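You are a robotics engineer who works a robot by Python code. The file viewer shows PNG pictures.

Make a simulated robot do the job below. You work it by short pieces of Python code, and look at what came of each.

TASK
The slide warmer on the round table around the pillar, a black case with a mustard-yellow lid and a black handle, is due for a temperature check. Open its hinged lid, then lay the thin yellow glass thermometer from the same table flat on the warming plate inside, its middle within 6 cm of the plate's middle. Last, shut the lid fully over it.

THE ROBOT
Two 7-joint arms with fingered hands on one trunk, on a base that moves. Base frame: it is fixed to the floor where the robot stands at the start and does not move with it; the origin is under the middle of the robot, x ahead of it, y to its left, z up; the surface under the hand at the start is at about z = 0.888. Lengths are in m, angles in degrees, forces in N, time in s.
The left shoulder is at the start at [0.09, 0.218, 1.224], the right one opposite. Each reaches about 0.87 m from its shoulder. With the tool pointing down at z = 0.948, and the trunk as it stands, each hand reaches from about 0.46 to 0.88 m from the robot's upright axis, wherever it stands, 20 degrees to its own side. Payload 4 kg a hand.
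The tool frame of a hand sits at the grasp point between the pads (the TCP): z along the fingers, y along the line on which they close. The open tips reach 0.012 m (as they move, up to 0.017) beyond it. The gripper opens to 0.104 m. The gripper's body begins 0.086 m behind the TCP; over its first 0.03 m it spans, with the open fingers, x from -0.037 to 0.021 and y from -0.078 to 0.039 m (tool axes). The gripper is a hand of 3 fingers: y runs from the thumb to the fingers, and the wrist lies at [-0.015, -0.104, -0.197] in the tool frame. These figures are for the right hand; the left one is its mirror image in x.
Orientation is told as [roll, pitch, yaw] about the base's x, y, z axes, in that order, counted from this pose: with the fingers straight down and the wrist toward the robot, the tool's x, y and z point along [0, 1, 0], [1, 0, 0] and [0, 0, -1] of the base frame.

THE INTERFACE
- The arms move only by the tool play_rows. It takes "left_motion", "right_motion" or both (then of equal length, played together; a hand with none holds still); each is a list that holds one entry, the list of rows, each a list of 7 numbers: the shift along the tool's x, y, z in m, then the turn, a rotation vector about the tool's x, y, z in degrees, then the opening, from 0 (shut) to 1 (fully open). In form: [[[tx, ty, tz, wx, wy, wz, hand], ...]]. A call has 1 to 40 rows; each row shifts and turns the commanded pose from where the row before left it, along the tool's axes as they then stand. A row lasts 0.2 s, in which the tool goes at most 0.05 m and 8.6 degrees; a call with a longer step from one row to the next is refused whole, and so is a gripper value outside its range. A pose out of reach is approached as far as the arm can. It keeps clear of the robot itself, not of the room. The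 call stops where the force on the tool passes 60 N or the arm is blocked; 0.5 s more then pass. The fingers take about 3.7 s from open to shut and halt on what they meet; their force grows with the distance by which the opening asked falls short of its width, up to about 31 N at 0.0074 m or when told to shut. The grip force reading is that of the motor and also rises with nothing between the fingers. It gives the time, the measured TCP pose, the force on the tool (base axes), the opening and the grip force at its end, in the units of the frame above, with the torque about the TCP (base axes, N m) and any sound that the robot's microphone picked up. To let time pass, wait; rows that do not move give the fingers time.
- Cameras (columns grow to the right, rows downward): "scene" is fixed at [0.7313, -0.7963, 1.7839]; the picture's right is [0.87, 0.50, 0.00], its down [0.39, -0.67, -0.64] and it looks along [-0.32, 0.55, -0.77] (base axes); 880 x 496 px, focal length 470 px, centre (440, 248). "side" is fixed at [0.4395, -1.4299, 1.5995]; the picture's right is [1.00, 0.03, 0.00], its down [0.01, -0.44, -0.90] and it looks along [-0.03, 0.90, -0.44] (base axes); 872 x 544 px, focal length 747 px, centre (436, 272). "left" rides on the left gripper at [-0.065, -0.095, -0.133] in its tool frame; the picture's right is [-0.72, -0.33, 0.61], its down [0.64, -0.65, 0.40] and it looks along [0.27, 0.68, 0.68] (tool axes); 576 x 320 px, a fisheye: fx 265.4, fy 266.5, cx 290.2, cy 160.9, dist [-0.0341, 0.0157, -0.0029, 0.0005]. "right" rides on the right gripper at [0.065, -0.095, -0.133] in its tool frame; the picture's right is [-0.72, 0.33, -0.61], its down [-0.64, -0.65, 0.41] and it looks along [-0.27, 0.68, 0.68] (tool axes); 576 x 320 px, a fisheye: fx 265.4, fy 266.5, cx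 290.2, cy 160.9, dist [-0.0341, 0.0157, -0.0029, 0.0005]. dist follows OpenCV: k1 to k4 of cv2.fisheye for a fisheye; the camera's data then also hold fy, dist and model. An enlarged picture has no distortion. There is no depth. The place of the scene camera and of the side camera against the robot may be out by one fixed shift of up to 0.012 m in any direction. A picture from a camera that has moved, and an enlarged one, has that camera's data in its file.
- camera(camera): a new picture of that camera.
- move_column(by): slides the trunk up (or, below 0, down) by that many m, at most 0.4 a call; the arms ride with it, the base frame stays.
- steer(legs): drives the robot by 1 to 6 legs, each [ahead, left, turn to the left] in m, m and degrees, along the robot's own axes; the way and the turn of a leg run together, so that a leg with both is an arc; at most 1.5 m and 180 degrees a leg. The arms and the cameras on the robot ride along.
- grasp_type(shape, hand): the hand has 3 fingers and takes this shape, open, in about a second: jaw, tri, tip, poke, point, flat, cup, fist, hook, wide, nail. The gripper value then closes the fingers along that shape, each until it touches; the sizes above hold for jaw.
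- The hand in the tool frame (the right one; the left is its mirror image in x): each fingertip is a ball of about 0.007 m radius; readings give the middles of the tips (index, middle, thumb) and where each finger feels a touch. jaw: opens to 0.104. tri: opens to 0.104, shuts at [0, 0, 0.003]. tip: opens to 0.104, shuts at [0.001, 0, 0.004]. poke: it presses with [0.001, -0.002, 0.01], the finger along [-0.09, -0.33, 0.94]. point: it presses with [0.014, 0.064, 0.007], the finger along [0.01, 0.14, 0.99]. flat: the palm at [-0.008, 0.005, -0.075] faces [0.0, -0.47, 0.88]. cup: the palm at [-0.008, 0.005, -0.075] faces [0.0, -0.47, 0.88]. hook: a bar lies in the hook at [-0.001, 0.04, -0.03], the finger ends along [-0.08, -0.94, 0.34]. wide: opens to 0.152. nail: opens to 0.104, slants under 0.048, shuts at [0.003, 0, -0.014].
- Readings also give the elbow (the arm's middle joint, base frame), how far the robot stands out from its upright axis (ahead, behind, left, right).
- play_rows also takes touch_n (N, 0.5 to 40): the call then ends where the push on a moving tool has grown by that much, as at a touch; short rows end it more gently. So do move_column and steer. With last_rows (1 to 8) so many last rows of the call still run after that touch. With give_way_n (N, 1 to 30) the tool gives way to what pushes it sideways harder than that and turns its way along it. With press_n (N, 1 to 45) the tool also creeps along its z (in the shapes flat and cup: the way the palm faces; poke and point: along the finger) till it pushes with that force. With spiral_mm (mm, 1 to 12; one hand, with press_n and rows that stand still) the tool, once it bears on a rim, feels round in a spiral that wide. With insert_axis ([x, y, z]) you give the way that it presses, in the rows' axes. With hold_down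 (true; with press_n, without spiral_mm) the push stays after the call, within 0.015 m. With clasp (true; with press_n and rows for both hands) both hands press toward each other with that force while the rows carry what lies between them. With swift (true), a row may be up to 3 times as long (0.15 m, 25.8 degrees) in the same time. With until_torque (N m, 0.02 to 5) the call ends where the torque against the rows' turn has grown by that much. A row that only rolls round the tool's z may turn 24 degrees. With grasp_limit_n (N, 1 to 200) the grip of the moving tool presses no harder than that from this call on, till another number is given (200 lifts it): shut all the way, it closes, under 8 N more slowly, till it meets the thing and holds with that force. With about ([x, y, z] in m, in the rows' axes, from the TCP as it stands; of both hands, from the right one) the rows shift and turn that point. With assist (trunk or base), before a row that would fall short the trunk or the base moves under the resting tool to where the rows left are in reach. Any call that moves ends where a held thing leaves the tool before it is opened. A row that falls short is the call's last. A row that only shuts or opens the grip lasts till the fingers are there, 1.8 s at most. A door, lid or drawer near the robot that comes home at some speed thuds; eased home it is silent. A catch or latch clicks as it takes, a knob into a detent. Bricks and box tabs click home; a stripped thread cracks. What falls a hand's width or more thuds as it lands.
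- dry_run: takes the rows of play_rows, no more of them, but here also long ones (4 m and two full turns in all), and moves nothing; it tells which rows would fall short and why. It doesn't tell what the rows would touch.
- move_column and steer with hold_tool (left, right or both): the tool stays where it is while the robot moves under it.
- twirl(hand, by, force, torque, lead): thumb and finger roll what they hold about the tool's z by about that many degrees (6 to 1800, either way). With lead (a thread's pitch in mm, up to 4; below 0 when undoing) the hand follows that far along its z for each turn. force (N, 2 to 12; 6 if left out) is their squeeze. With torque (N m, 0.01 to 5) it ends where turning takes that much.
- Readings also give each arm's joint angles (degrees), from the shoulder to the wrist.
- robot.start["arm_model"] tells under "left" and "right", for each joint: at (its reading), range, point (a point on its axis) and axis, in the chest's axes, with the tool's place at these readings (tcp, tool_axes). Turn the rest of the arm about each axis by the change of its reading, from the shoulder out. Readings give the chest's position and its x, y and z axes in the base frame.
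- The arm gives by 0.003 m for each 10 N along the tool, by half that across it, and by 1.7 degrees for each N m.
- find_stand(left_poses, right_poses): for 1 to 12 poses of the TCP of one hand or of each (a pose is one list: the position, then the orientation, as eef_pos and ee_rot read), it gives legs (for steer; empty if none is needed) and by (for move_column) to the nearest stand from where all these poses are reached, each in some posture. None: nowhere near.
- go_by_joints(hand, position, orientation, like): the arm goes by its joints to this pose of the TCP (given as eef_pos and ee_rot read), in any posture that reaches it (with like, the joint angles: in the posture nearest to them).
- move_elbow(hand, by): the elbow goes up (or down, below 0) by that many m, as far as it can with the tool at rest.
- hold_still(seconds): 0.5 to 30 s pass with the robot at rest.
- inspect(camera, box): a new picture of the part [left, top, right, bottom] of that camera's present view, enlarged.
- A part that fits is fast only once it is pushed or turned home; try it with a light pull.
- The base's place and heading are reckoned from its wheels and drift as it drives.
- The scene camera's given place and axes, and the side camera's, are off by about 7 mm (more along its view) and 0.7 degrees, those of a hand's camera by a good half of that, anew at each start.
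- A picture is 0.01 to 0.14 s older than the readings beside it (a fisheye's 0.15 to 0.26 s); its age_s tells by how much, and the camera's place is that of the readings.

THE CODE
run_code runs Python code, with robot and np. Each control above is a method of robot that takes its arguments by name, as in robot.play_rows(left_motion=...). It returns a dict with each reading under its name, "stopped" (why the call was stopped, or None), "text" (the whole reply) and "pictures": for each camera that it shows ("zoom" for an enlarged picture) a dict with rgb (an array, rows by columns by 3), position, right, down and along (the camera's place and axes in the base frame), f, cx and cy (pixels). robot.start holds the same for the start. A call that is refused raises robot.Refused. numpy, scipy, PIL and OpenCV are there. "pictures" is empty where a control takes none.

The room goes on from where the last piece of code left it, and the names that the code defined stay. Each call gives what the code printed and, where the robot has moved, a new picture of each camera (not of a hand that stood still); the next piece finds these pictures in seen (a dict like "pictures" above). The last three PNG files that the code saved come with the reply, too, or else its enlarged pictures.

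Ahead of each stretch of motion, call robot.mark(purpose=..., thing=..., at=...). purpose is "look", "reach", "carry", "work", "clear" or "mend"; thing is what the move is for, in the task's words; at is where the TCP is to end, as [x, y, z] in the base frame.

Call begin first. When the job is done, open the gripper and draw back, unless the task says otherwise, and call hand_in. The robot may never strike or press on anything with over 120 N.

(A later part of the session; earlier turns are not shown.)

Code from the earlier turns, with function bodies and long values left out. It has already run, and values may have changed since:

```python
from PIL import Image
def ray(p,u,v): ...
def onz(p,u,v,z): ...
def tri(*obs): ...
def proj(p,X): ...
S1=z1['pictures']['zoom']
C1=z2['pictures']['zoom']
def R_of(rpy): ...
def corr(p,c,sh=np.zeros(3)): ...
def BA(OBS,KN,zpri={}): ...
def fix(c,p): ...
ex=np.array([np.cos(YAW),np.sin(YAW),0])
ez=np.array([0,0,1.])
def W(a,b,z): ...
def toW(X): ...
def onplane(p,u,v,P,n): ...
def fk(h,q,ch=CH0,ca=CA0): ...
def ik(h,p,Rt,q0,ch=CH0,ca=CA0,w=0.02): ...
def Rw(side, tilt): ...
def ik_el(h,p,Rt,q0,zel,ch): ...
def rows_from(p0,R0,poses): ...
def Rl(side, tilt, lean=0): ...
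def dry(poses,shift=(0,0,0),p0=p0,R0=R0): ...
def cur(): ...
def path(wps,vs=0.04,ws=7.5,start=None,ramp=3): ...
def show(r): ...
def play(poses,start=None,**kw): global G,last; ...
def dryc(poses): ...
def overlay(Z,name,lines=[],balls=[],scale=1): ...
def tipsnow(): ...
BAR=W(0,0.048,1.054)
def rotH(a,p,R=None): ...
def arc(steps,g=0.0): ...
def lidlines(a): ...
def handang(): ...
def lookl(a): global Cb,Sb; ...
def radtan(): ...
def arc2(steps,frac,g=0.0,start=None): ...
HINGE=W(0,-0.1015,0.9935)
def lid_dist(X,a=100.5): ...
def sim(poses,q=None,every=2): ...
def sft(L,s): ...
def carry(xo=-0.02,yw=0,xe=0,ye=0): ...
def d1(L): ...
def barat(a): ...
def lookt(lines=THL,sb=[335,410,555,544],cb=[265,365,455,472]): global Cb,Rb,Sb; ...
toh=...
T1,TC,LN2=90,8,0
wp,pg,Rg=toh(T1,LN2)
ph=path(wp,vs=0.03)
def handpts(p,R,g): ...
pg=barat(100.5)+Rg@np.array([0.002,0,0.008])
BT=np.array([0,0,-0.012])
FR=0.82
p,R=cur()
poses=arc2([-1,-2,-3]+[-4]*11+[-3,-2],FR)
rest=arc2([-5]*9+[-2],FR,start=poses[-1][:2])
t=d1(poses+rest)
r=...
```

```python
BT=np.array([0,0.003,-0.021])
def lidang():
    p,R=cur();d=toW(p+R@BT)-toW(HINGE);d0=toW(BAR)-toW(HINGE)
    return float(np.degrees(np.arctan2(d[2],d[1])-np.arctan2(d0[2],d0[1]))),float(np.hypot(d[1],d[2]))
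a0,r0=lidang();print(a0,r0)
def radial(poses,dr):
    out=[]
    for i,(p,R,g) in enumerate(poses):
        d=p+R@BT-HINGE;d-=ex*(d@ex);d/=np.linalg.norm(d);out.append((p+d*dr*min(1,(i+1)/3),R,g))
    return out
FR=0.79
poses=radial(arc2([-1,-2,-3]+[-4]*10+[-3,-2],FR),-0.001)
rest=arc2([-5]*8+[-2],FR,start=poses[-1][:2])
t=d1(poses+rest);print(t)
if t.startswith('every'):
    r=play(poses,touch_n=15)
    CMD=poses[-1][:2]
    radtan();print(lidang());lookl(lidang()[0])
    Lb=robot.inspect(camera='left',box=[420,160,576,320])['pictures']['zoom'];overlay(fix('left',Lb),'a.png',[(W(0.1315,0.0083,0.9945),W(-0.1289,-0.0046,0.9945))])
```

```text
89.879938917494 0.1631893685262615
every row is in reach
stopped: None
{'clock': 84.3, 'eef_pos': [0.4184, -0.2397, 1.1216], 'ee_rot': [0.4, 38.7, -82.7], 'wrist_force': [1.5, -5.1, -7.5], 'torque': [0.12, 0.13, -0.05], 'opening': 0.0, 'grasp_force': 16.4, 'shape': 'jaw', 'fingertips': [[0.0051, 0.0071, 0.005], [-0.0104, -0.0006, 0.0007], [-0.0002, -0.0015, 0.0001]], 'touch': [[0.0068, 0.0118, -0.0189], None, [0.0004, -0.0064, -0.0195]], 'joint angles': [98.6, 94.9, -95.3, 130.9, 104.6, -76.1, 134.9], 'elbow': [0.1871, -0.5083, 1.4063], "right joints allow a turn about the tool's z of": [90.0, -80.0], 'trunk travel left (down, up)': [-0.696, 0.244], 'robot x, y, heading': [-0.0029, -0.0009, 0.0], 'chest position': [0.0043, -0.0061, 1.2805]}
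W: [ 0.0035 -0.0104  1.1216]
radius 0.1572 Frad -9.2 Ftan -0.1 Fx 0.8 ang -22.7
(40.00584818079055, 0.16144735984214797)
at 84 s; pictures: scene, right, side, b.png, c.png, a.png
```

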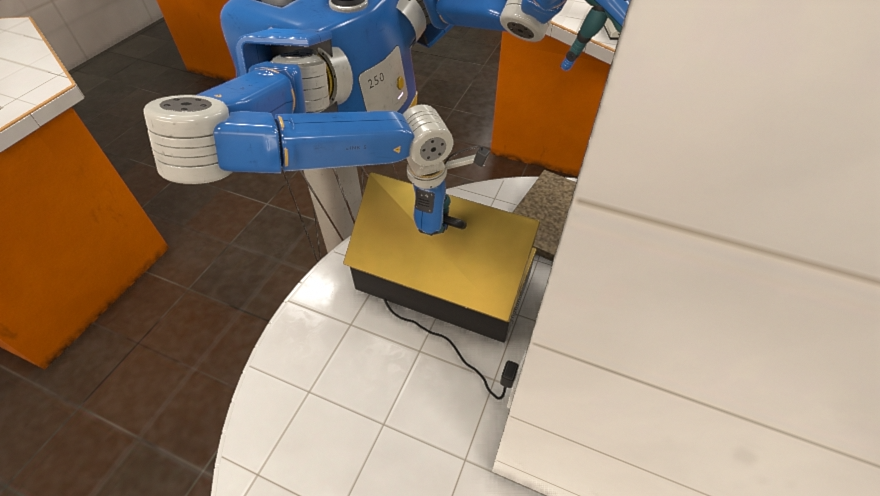

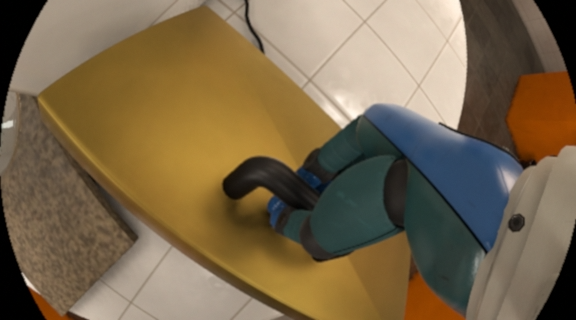

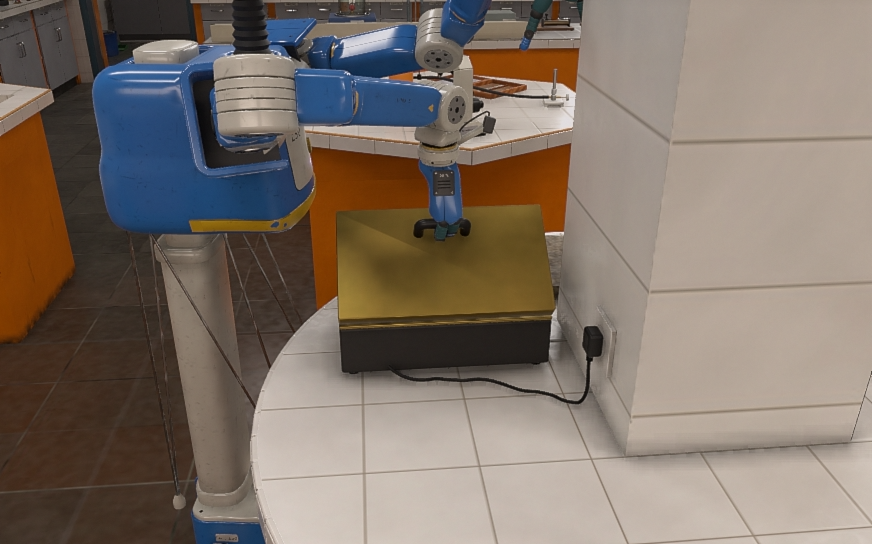

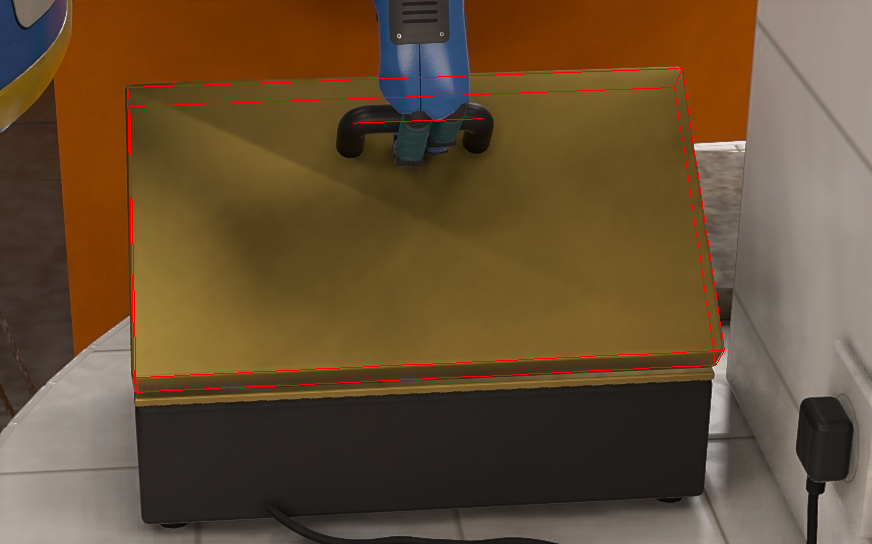

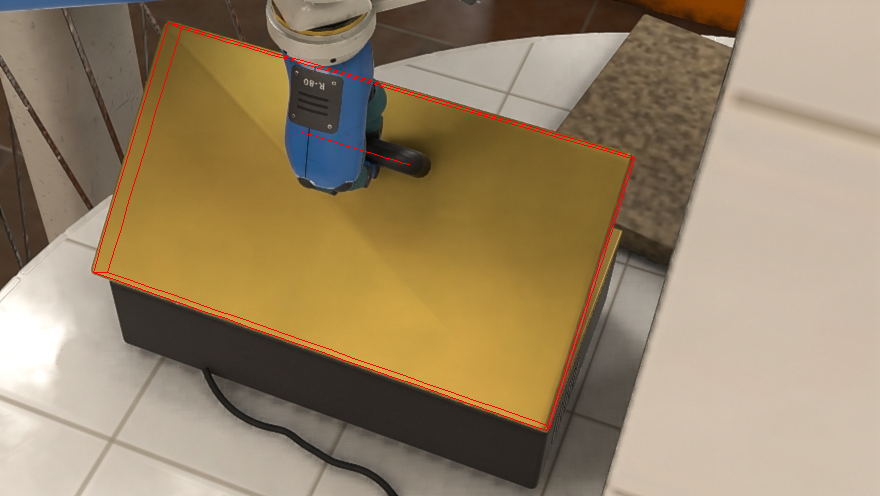

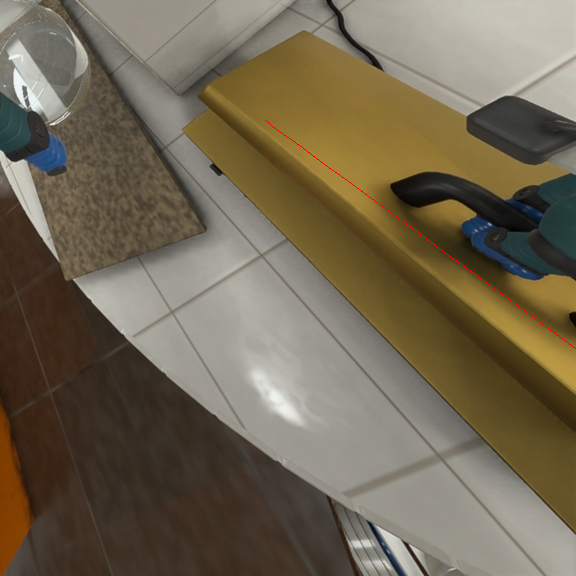

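```python
poses=radial(arc2([-1,-2,-3]+[-4]*6+[-3,-2],FR),-0.0035)
rest=arc2([-2]*4,FR,start=poses[-1][:2])
t=d1(poses+rest);print(t)
if t.startswith('every'):
    r=play(poses,touch_n=15)
    radtan();print(lidang());lookl(lidang()[0])
```

```text
every row is in reach
stopped: None
{'clock': 88.8, 'eef_pos': [0.4117, -0.182, 1.0457], 'ee_rot': [0.4, 10.8, -82.8], 'wrist_force': [2.6, -2.4, -1.7], 'torque': [-0.03, 0.06, -0.05], 'opening': 0.0, 'grasp_force': 16.4, 'shape': 'jaw', 'fingertips': [[0.0051, 0.0058, 0.0045], [-0.0113, -0.0016, 0.001], [0.0004, -0.0035, 0.0007]], 'touch': [[0.0071, 0.01, -0.0187], None, [0.0008, -0.0077, -0.0203]], 'joint angles': [99.6, 62.0, -101.9, 132.7, 87.4, -90.4, 170.9], 'elbow': [0.3359, -0.4042, 1.3989], "right joints allow a turn about the tool's z of": [0.0, -30.0], 'trunk travel left (down, up)': [-0.696, 0.244], 'robot x, y, heading': [-0.0029, -0.0009, 0.0], 'chest position': [0.0049, -0.0018, 1.2794]}
W: [0.0043 0.0477 1.0457]
radius 0.1581 Frad -3.1 Ftan -0.7 Fx 2.3 ang -25.9
(4.901975366779621, 0.15961384651714902)
at 89 s; pictures: scene, right, side, b.png, c.png
```

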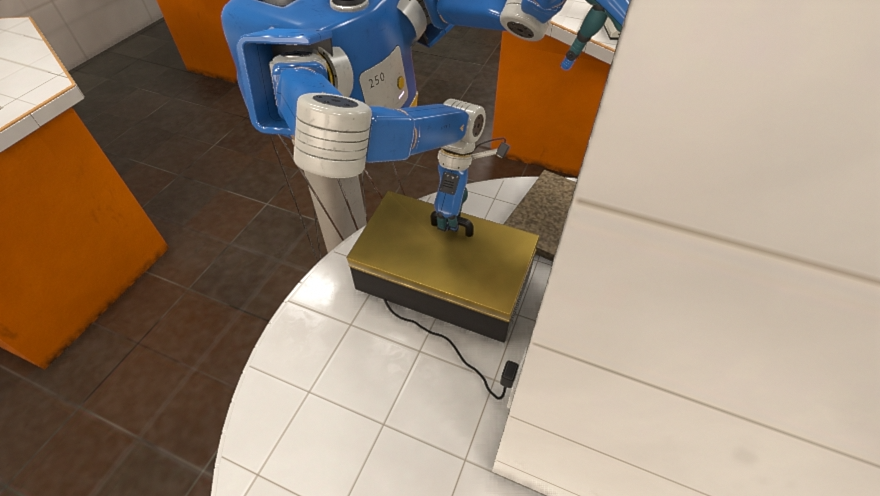

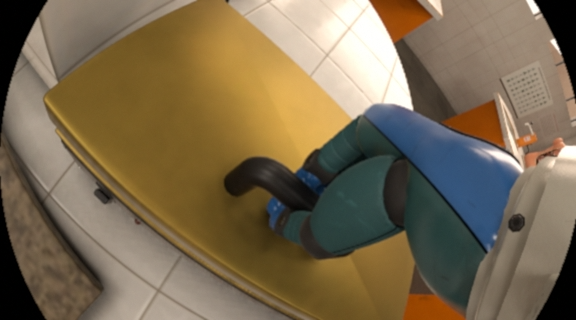

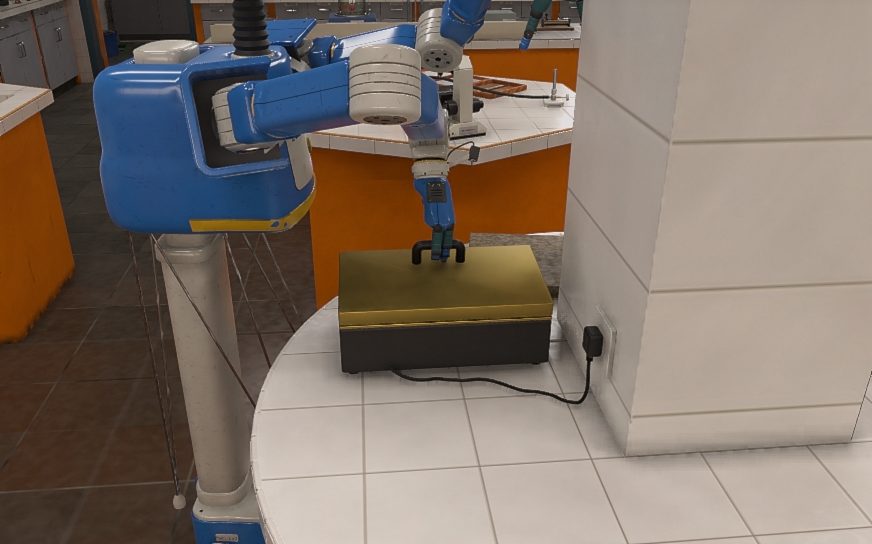

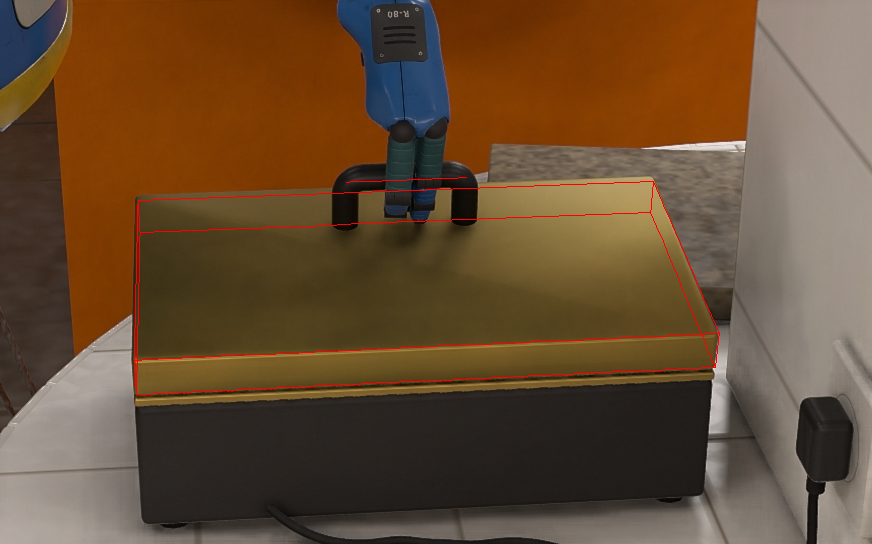

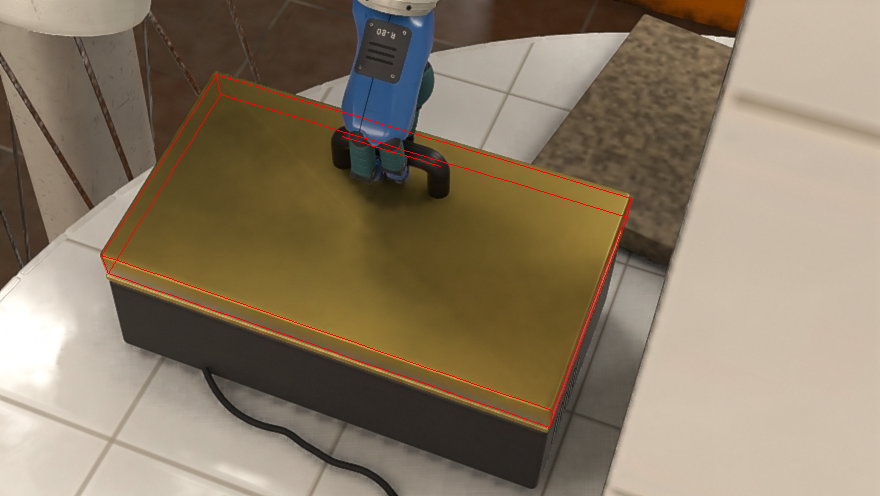

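```python
poses=arc2([-0.7]*12,0.5)
t=d1(poses);print(t)
if t.startswith('every'):
    r=play(poses,touch_n=6)
    radtan();print(lidang())
    def cmp():
        A=robot.inspect(camera='side',box=[310,220,610,407])['pictures']['zoom']['rgb'];B=robot.inspect(camera='scene',box=[320,180,600,360])['pictures']['zoom']['rgb']
        Image.fromarray(A).save('a.png')
        Image.fromarray(np.clip(128+2*(A.astype(int)-S1['rgb']),0,255).astype(np.uint8)).save('b.png')
        Image.fromarray(np.clip(128+2*(B.astype(int)-C1['rgb']),0,255).astype(np.uint8)).save('c.png')
    cmp()
```

```text
every row is in reach
stopped: stopped in row 12 (right hand): the force on the tool changed by as much as was asked; the commanded pose now lies on the row's line, as far along as the tool got
{'clock': 91.7, 'eef_pos': [0.4117, -0.1761, 1.0307], 'ee_rot': [0.7, 7.4, -82.7], 'wrist_force': [3.1, -1.9, -3.2], 'torque': [0.01, 0.02, 0.0], 'opening': 0.0, 'grasp_force': 16.2, 'shape': 'jaw', 'fingertips': [[0.0028, 0.0063, 0.0044], [-0.0113, -0.0001, 0.0011], [-0.0012, -0.0027, 0.0001]], 'touch': [[0.005, 0.0104, -0.0186], None, [0.0005, -0.0069, -0.0204]], 'joint angles': [82.6, 58.0, -86.1, 131.3, 80.7, -105.3, 173.1], 'elbow': [0.3491, -0.4087, 1.3234], "right joints allow a turn about the tool's z of": [0.0, -30.0], 'trunk travel left (down, up)': [-0.696, 0.244], 'robot x, y, heading': [-0.0029, -0.0009, 0.0], 'chest position': [0.0054, -0.0023, 1.2798], 'stopped in row 12 (right hand)': "the force on the tool changed by as much as was asked; the commanded pose now lies on the row's line, as far along as the tool got"}
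W: [0.005  0.0536 1.0307]
radius 0.1595 Frad -3.0 Ftan -2.6 Fx 2.8 ang -26.7
(-0.9485520170584703, 0.16011908068684377)
at 92 s; pictures: scene, right, side, a.png, b.png, c.png
```

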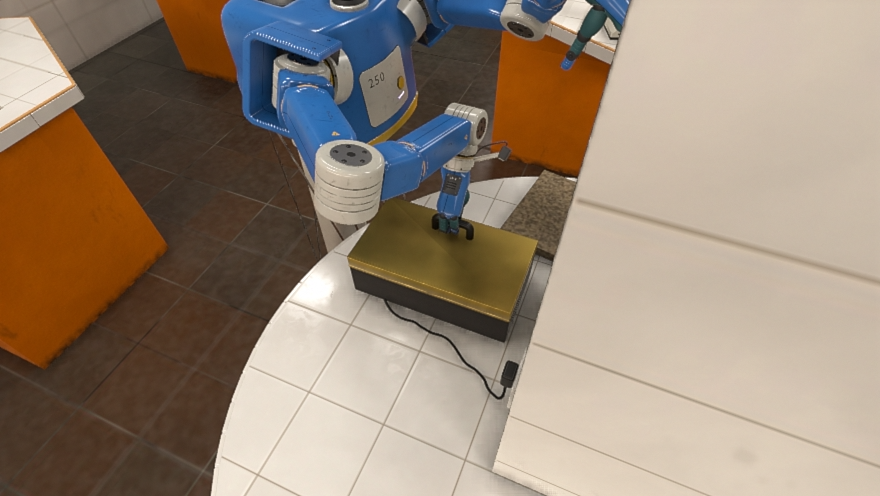

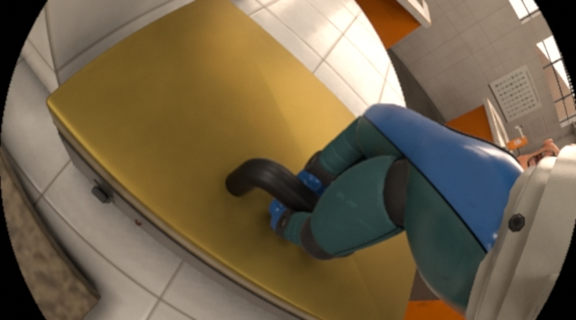

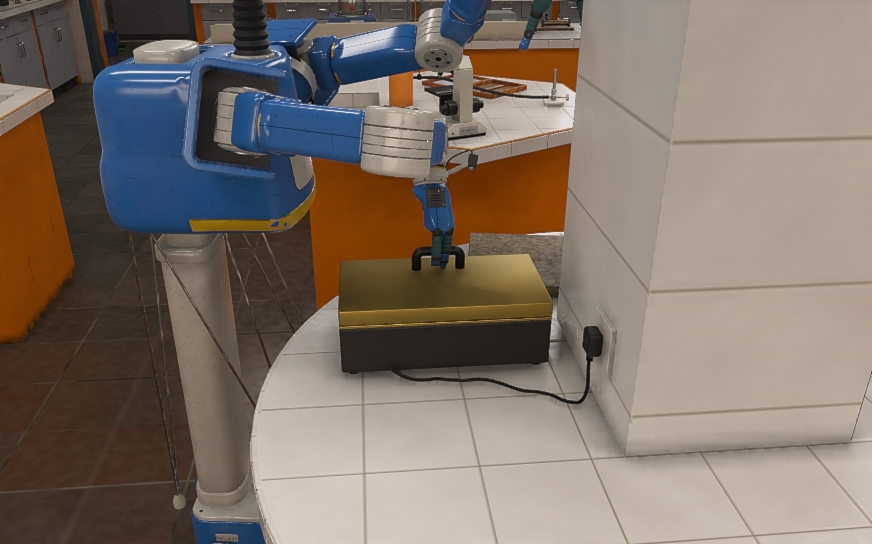

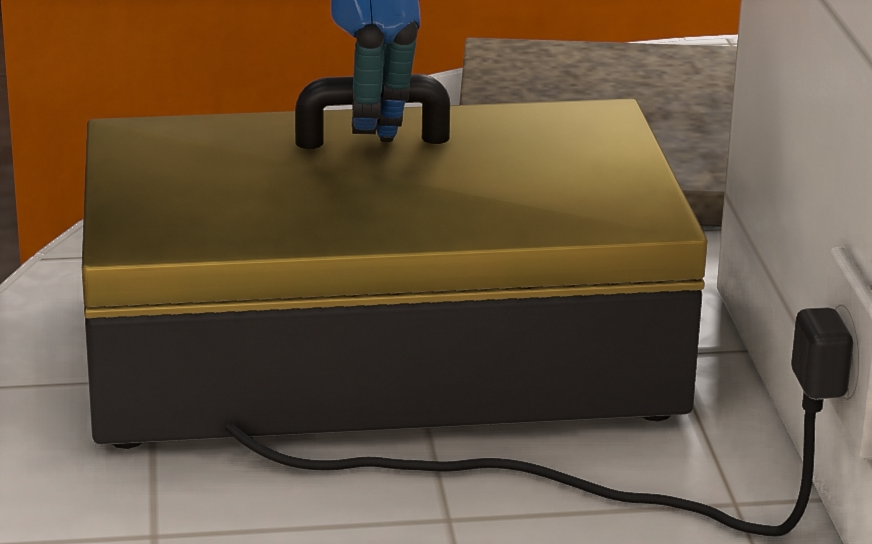

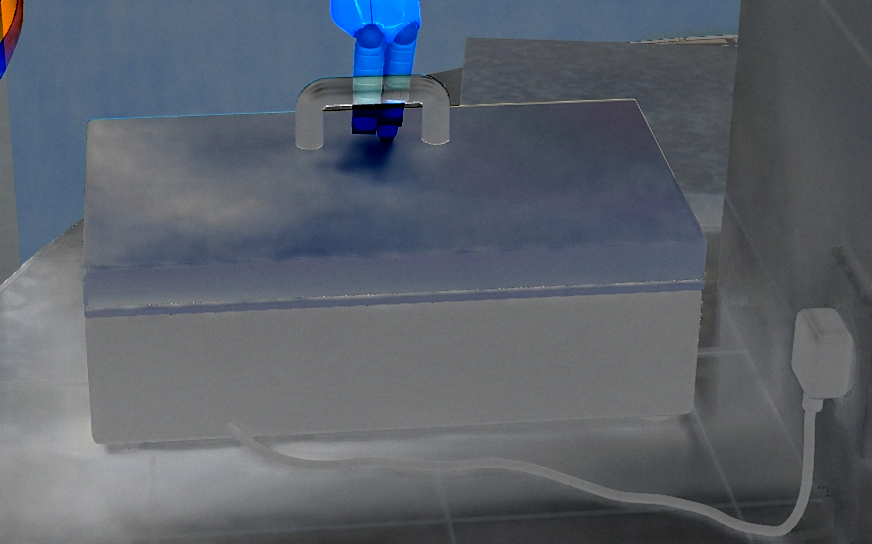

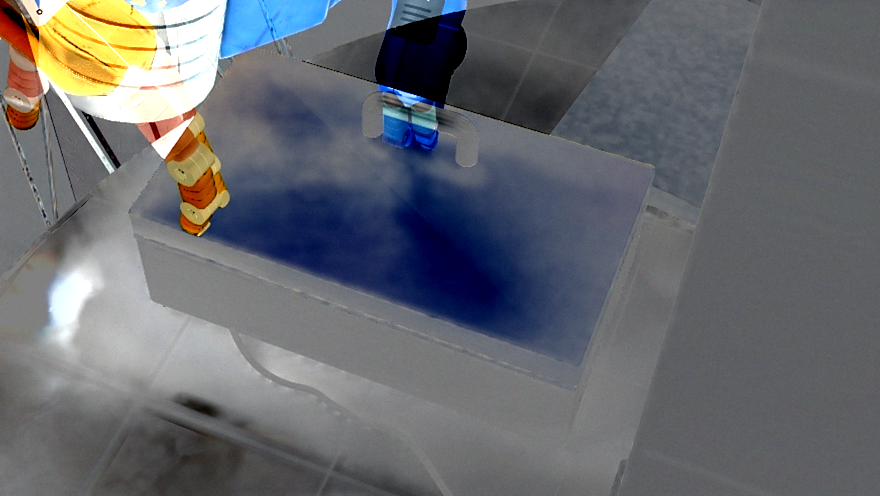

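```python
p,R=cur()
END=W(-0.01,-0.08,1.19)
robot.mark(purpose='clear',thing='black handle of the slide warmer lid',at=[float(a) for a in END])
rel=[(p-d*R[:,2],R,g) for d,g in [(0,0.06),(0,0.12),(0.0005,0.18),(0.001,0.24),(0.002,0.30),(0.003,0.35),(0.0045,0.40),(0.007,0.42)]]
G=0.42
away=path([(p-0.06*R[:,2],R,0.45),(W(0,0.005,1.15),R_of([0,0,-72]),0.7),(END,R_of([0,0,-60]),1.0)],vs=0.018,start=rel[-1][:2])
t=d1(rel+away);print(len(rel+away),t)
if t.startswith('every'):
    r=play(rel+away)
    cmp()
```

```text
24 every row is in reach
stopped: None
{'clock': 98.8, 'eef_pos': [0.4128, -0.3072, 1.19], 'ee_rot': [-0.4, -0.2, -59.8], 'wrist_force': [-0.5, 0.7, 0.1], 'torque': [-0.01, 0.0, -0.01], 'opening': 0.0981, 'grasp_force': 0.1, 'shape': 'jaw', 'fingertips': [[0.0061, 0.0575, 0.0028], [-0.011, 0.0592, 0.0038], [0.0001, -0.0576, 0.0019]], 'joint angles': [113.2, 94.0, -97.2, 141.4, 82.1, -101.7, 123.9], 'elbow': [0.1862, -0.4987, 1.4328], "right joints allow a turn about the tool's z of": [50.0, -10.0], 'trunk travel left (down, up)': [-0.696, 0.244], 'robot x, y, heading': [-0.0029, -0.0009, 0.0], 'chest position': [0.0042, -0.0033, 1.2802]}
W: [-0.0107 -0.0766  1.19  ]
at 99 s; pictures: scene, right, side, a.png, b.png, c.png
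```

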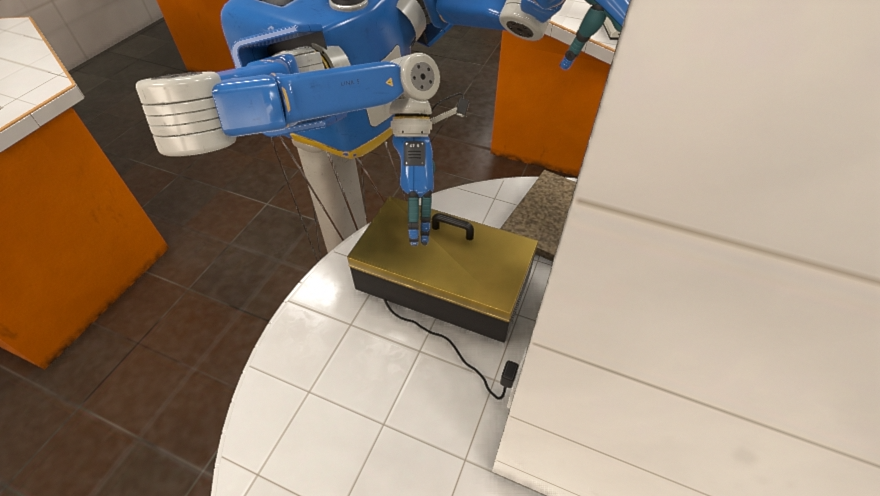

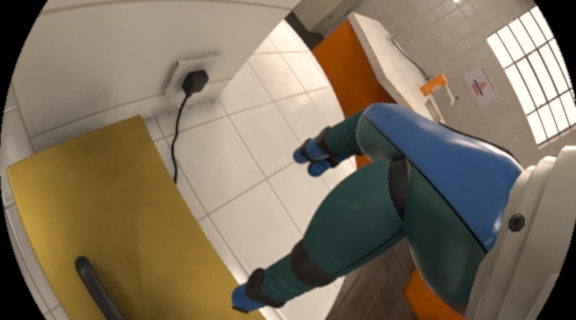

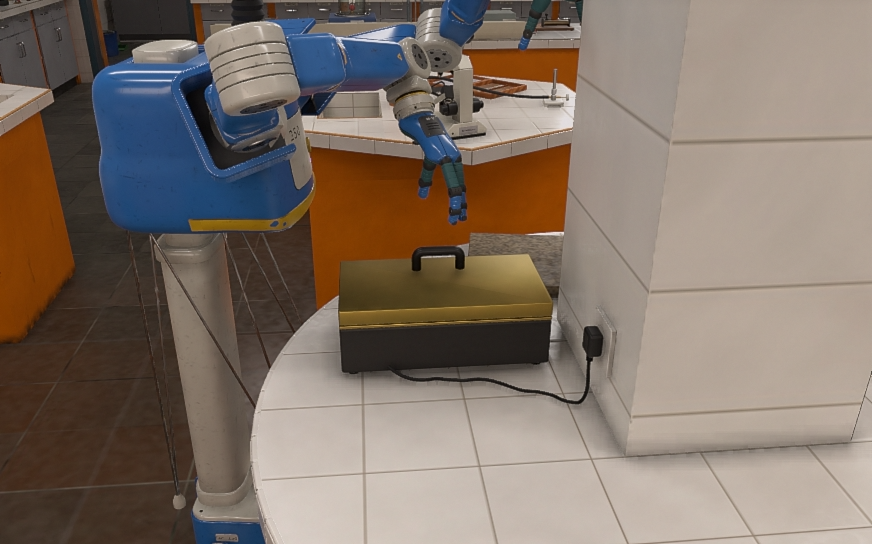

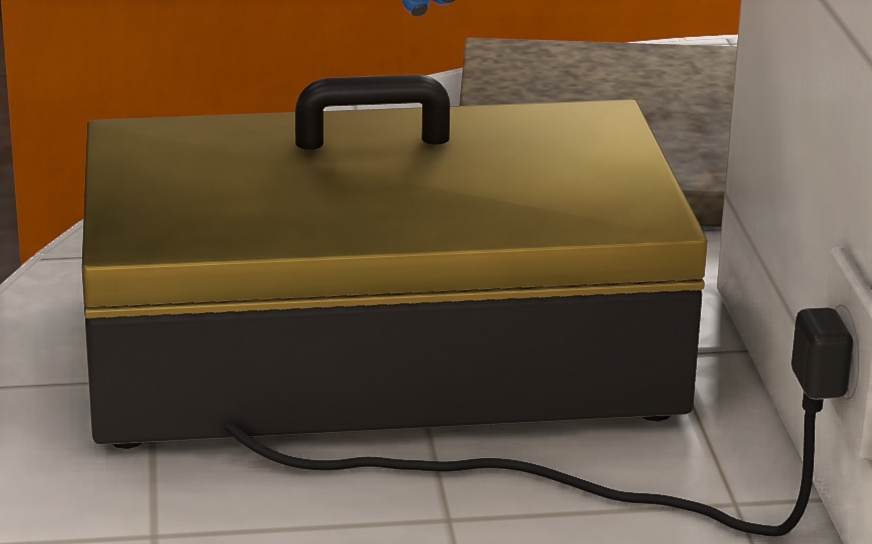

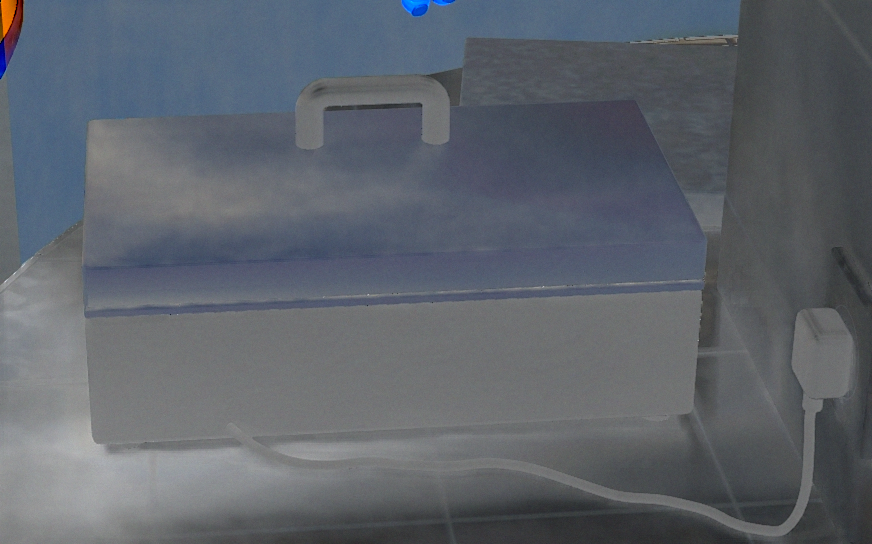

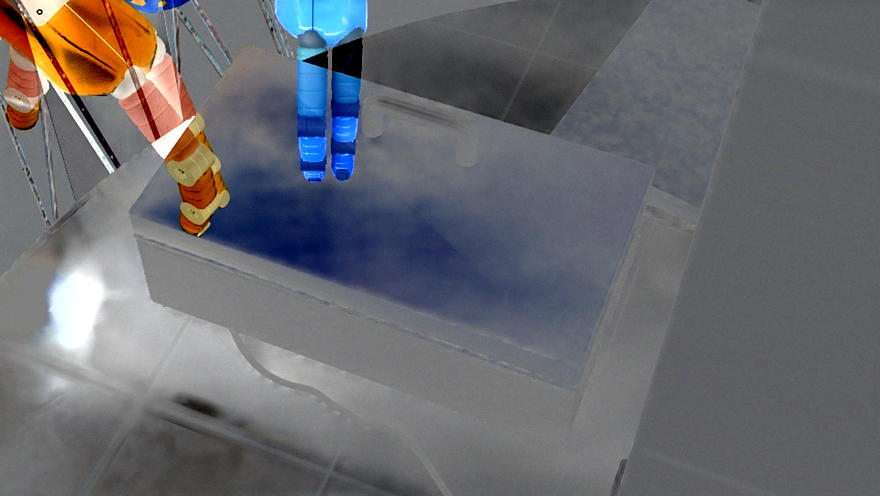

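Request:
hand_in()

```text
Handed in.
```

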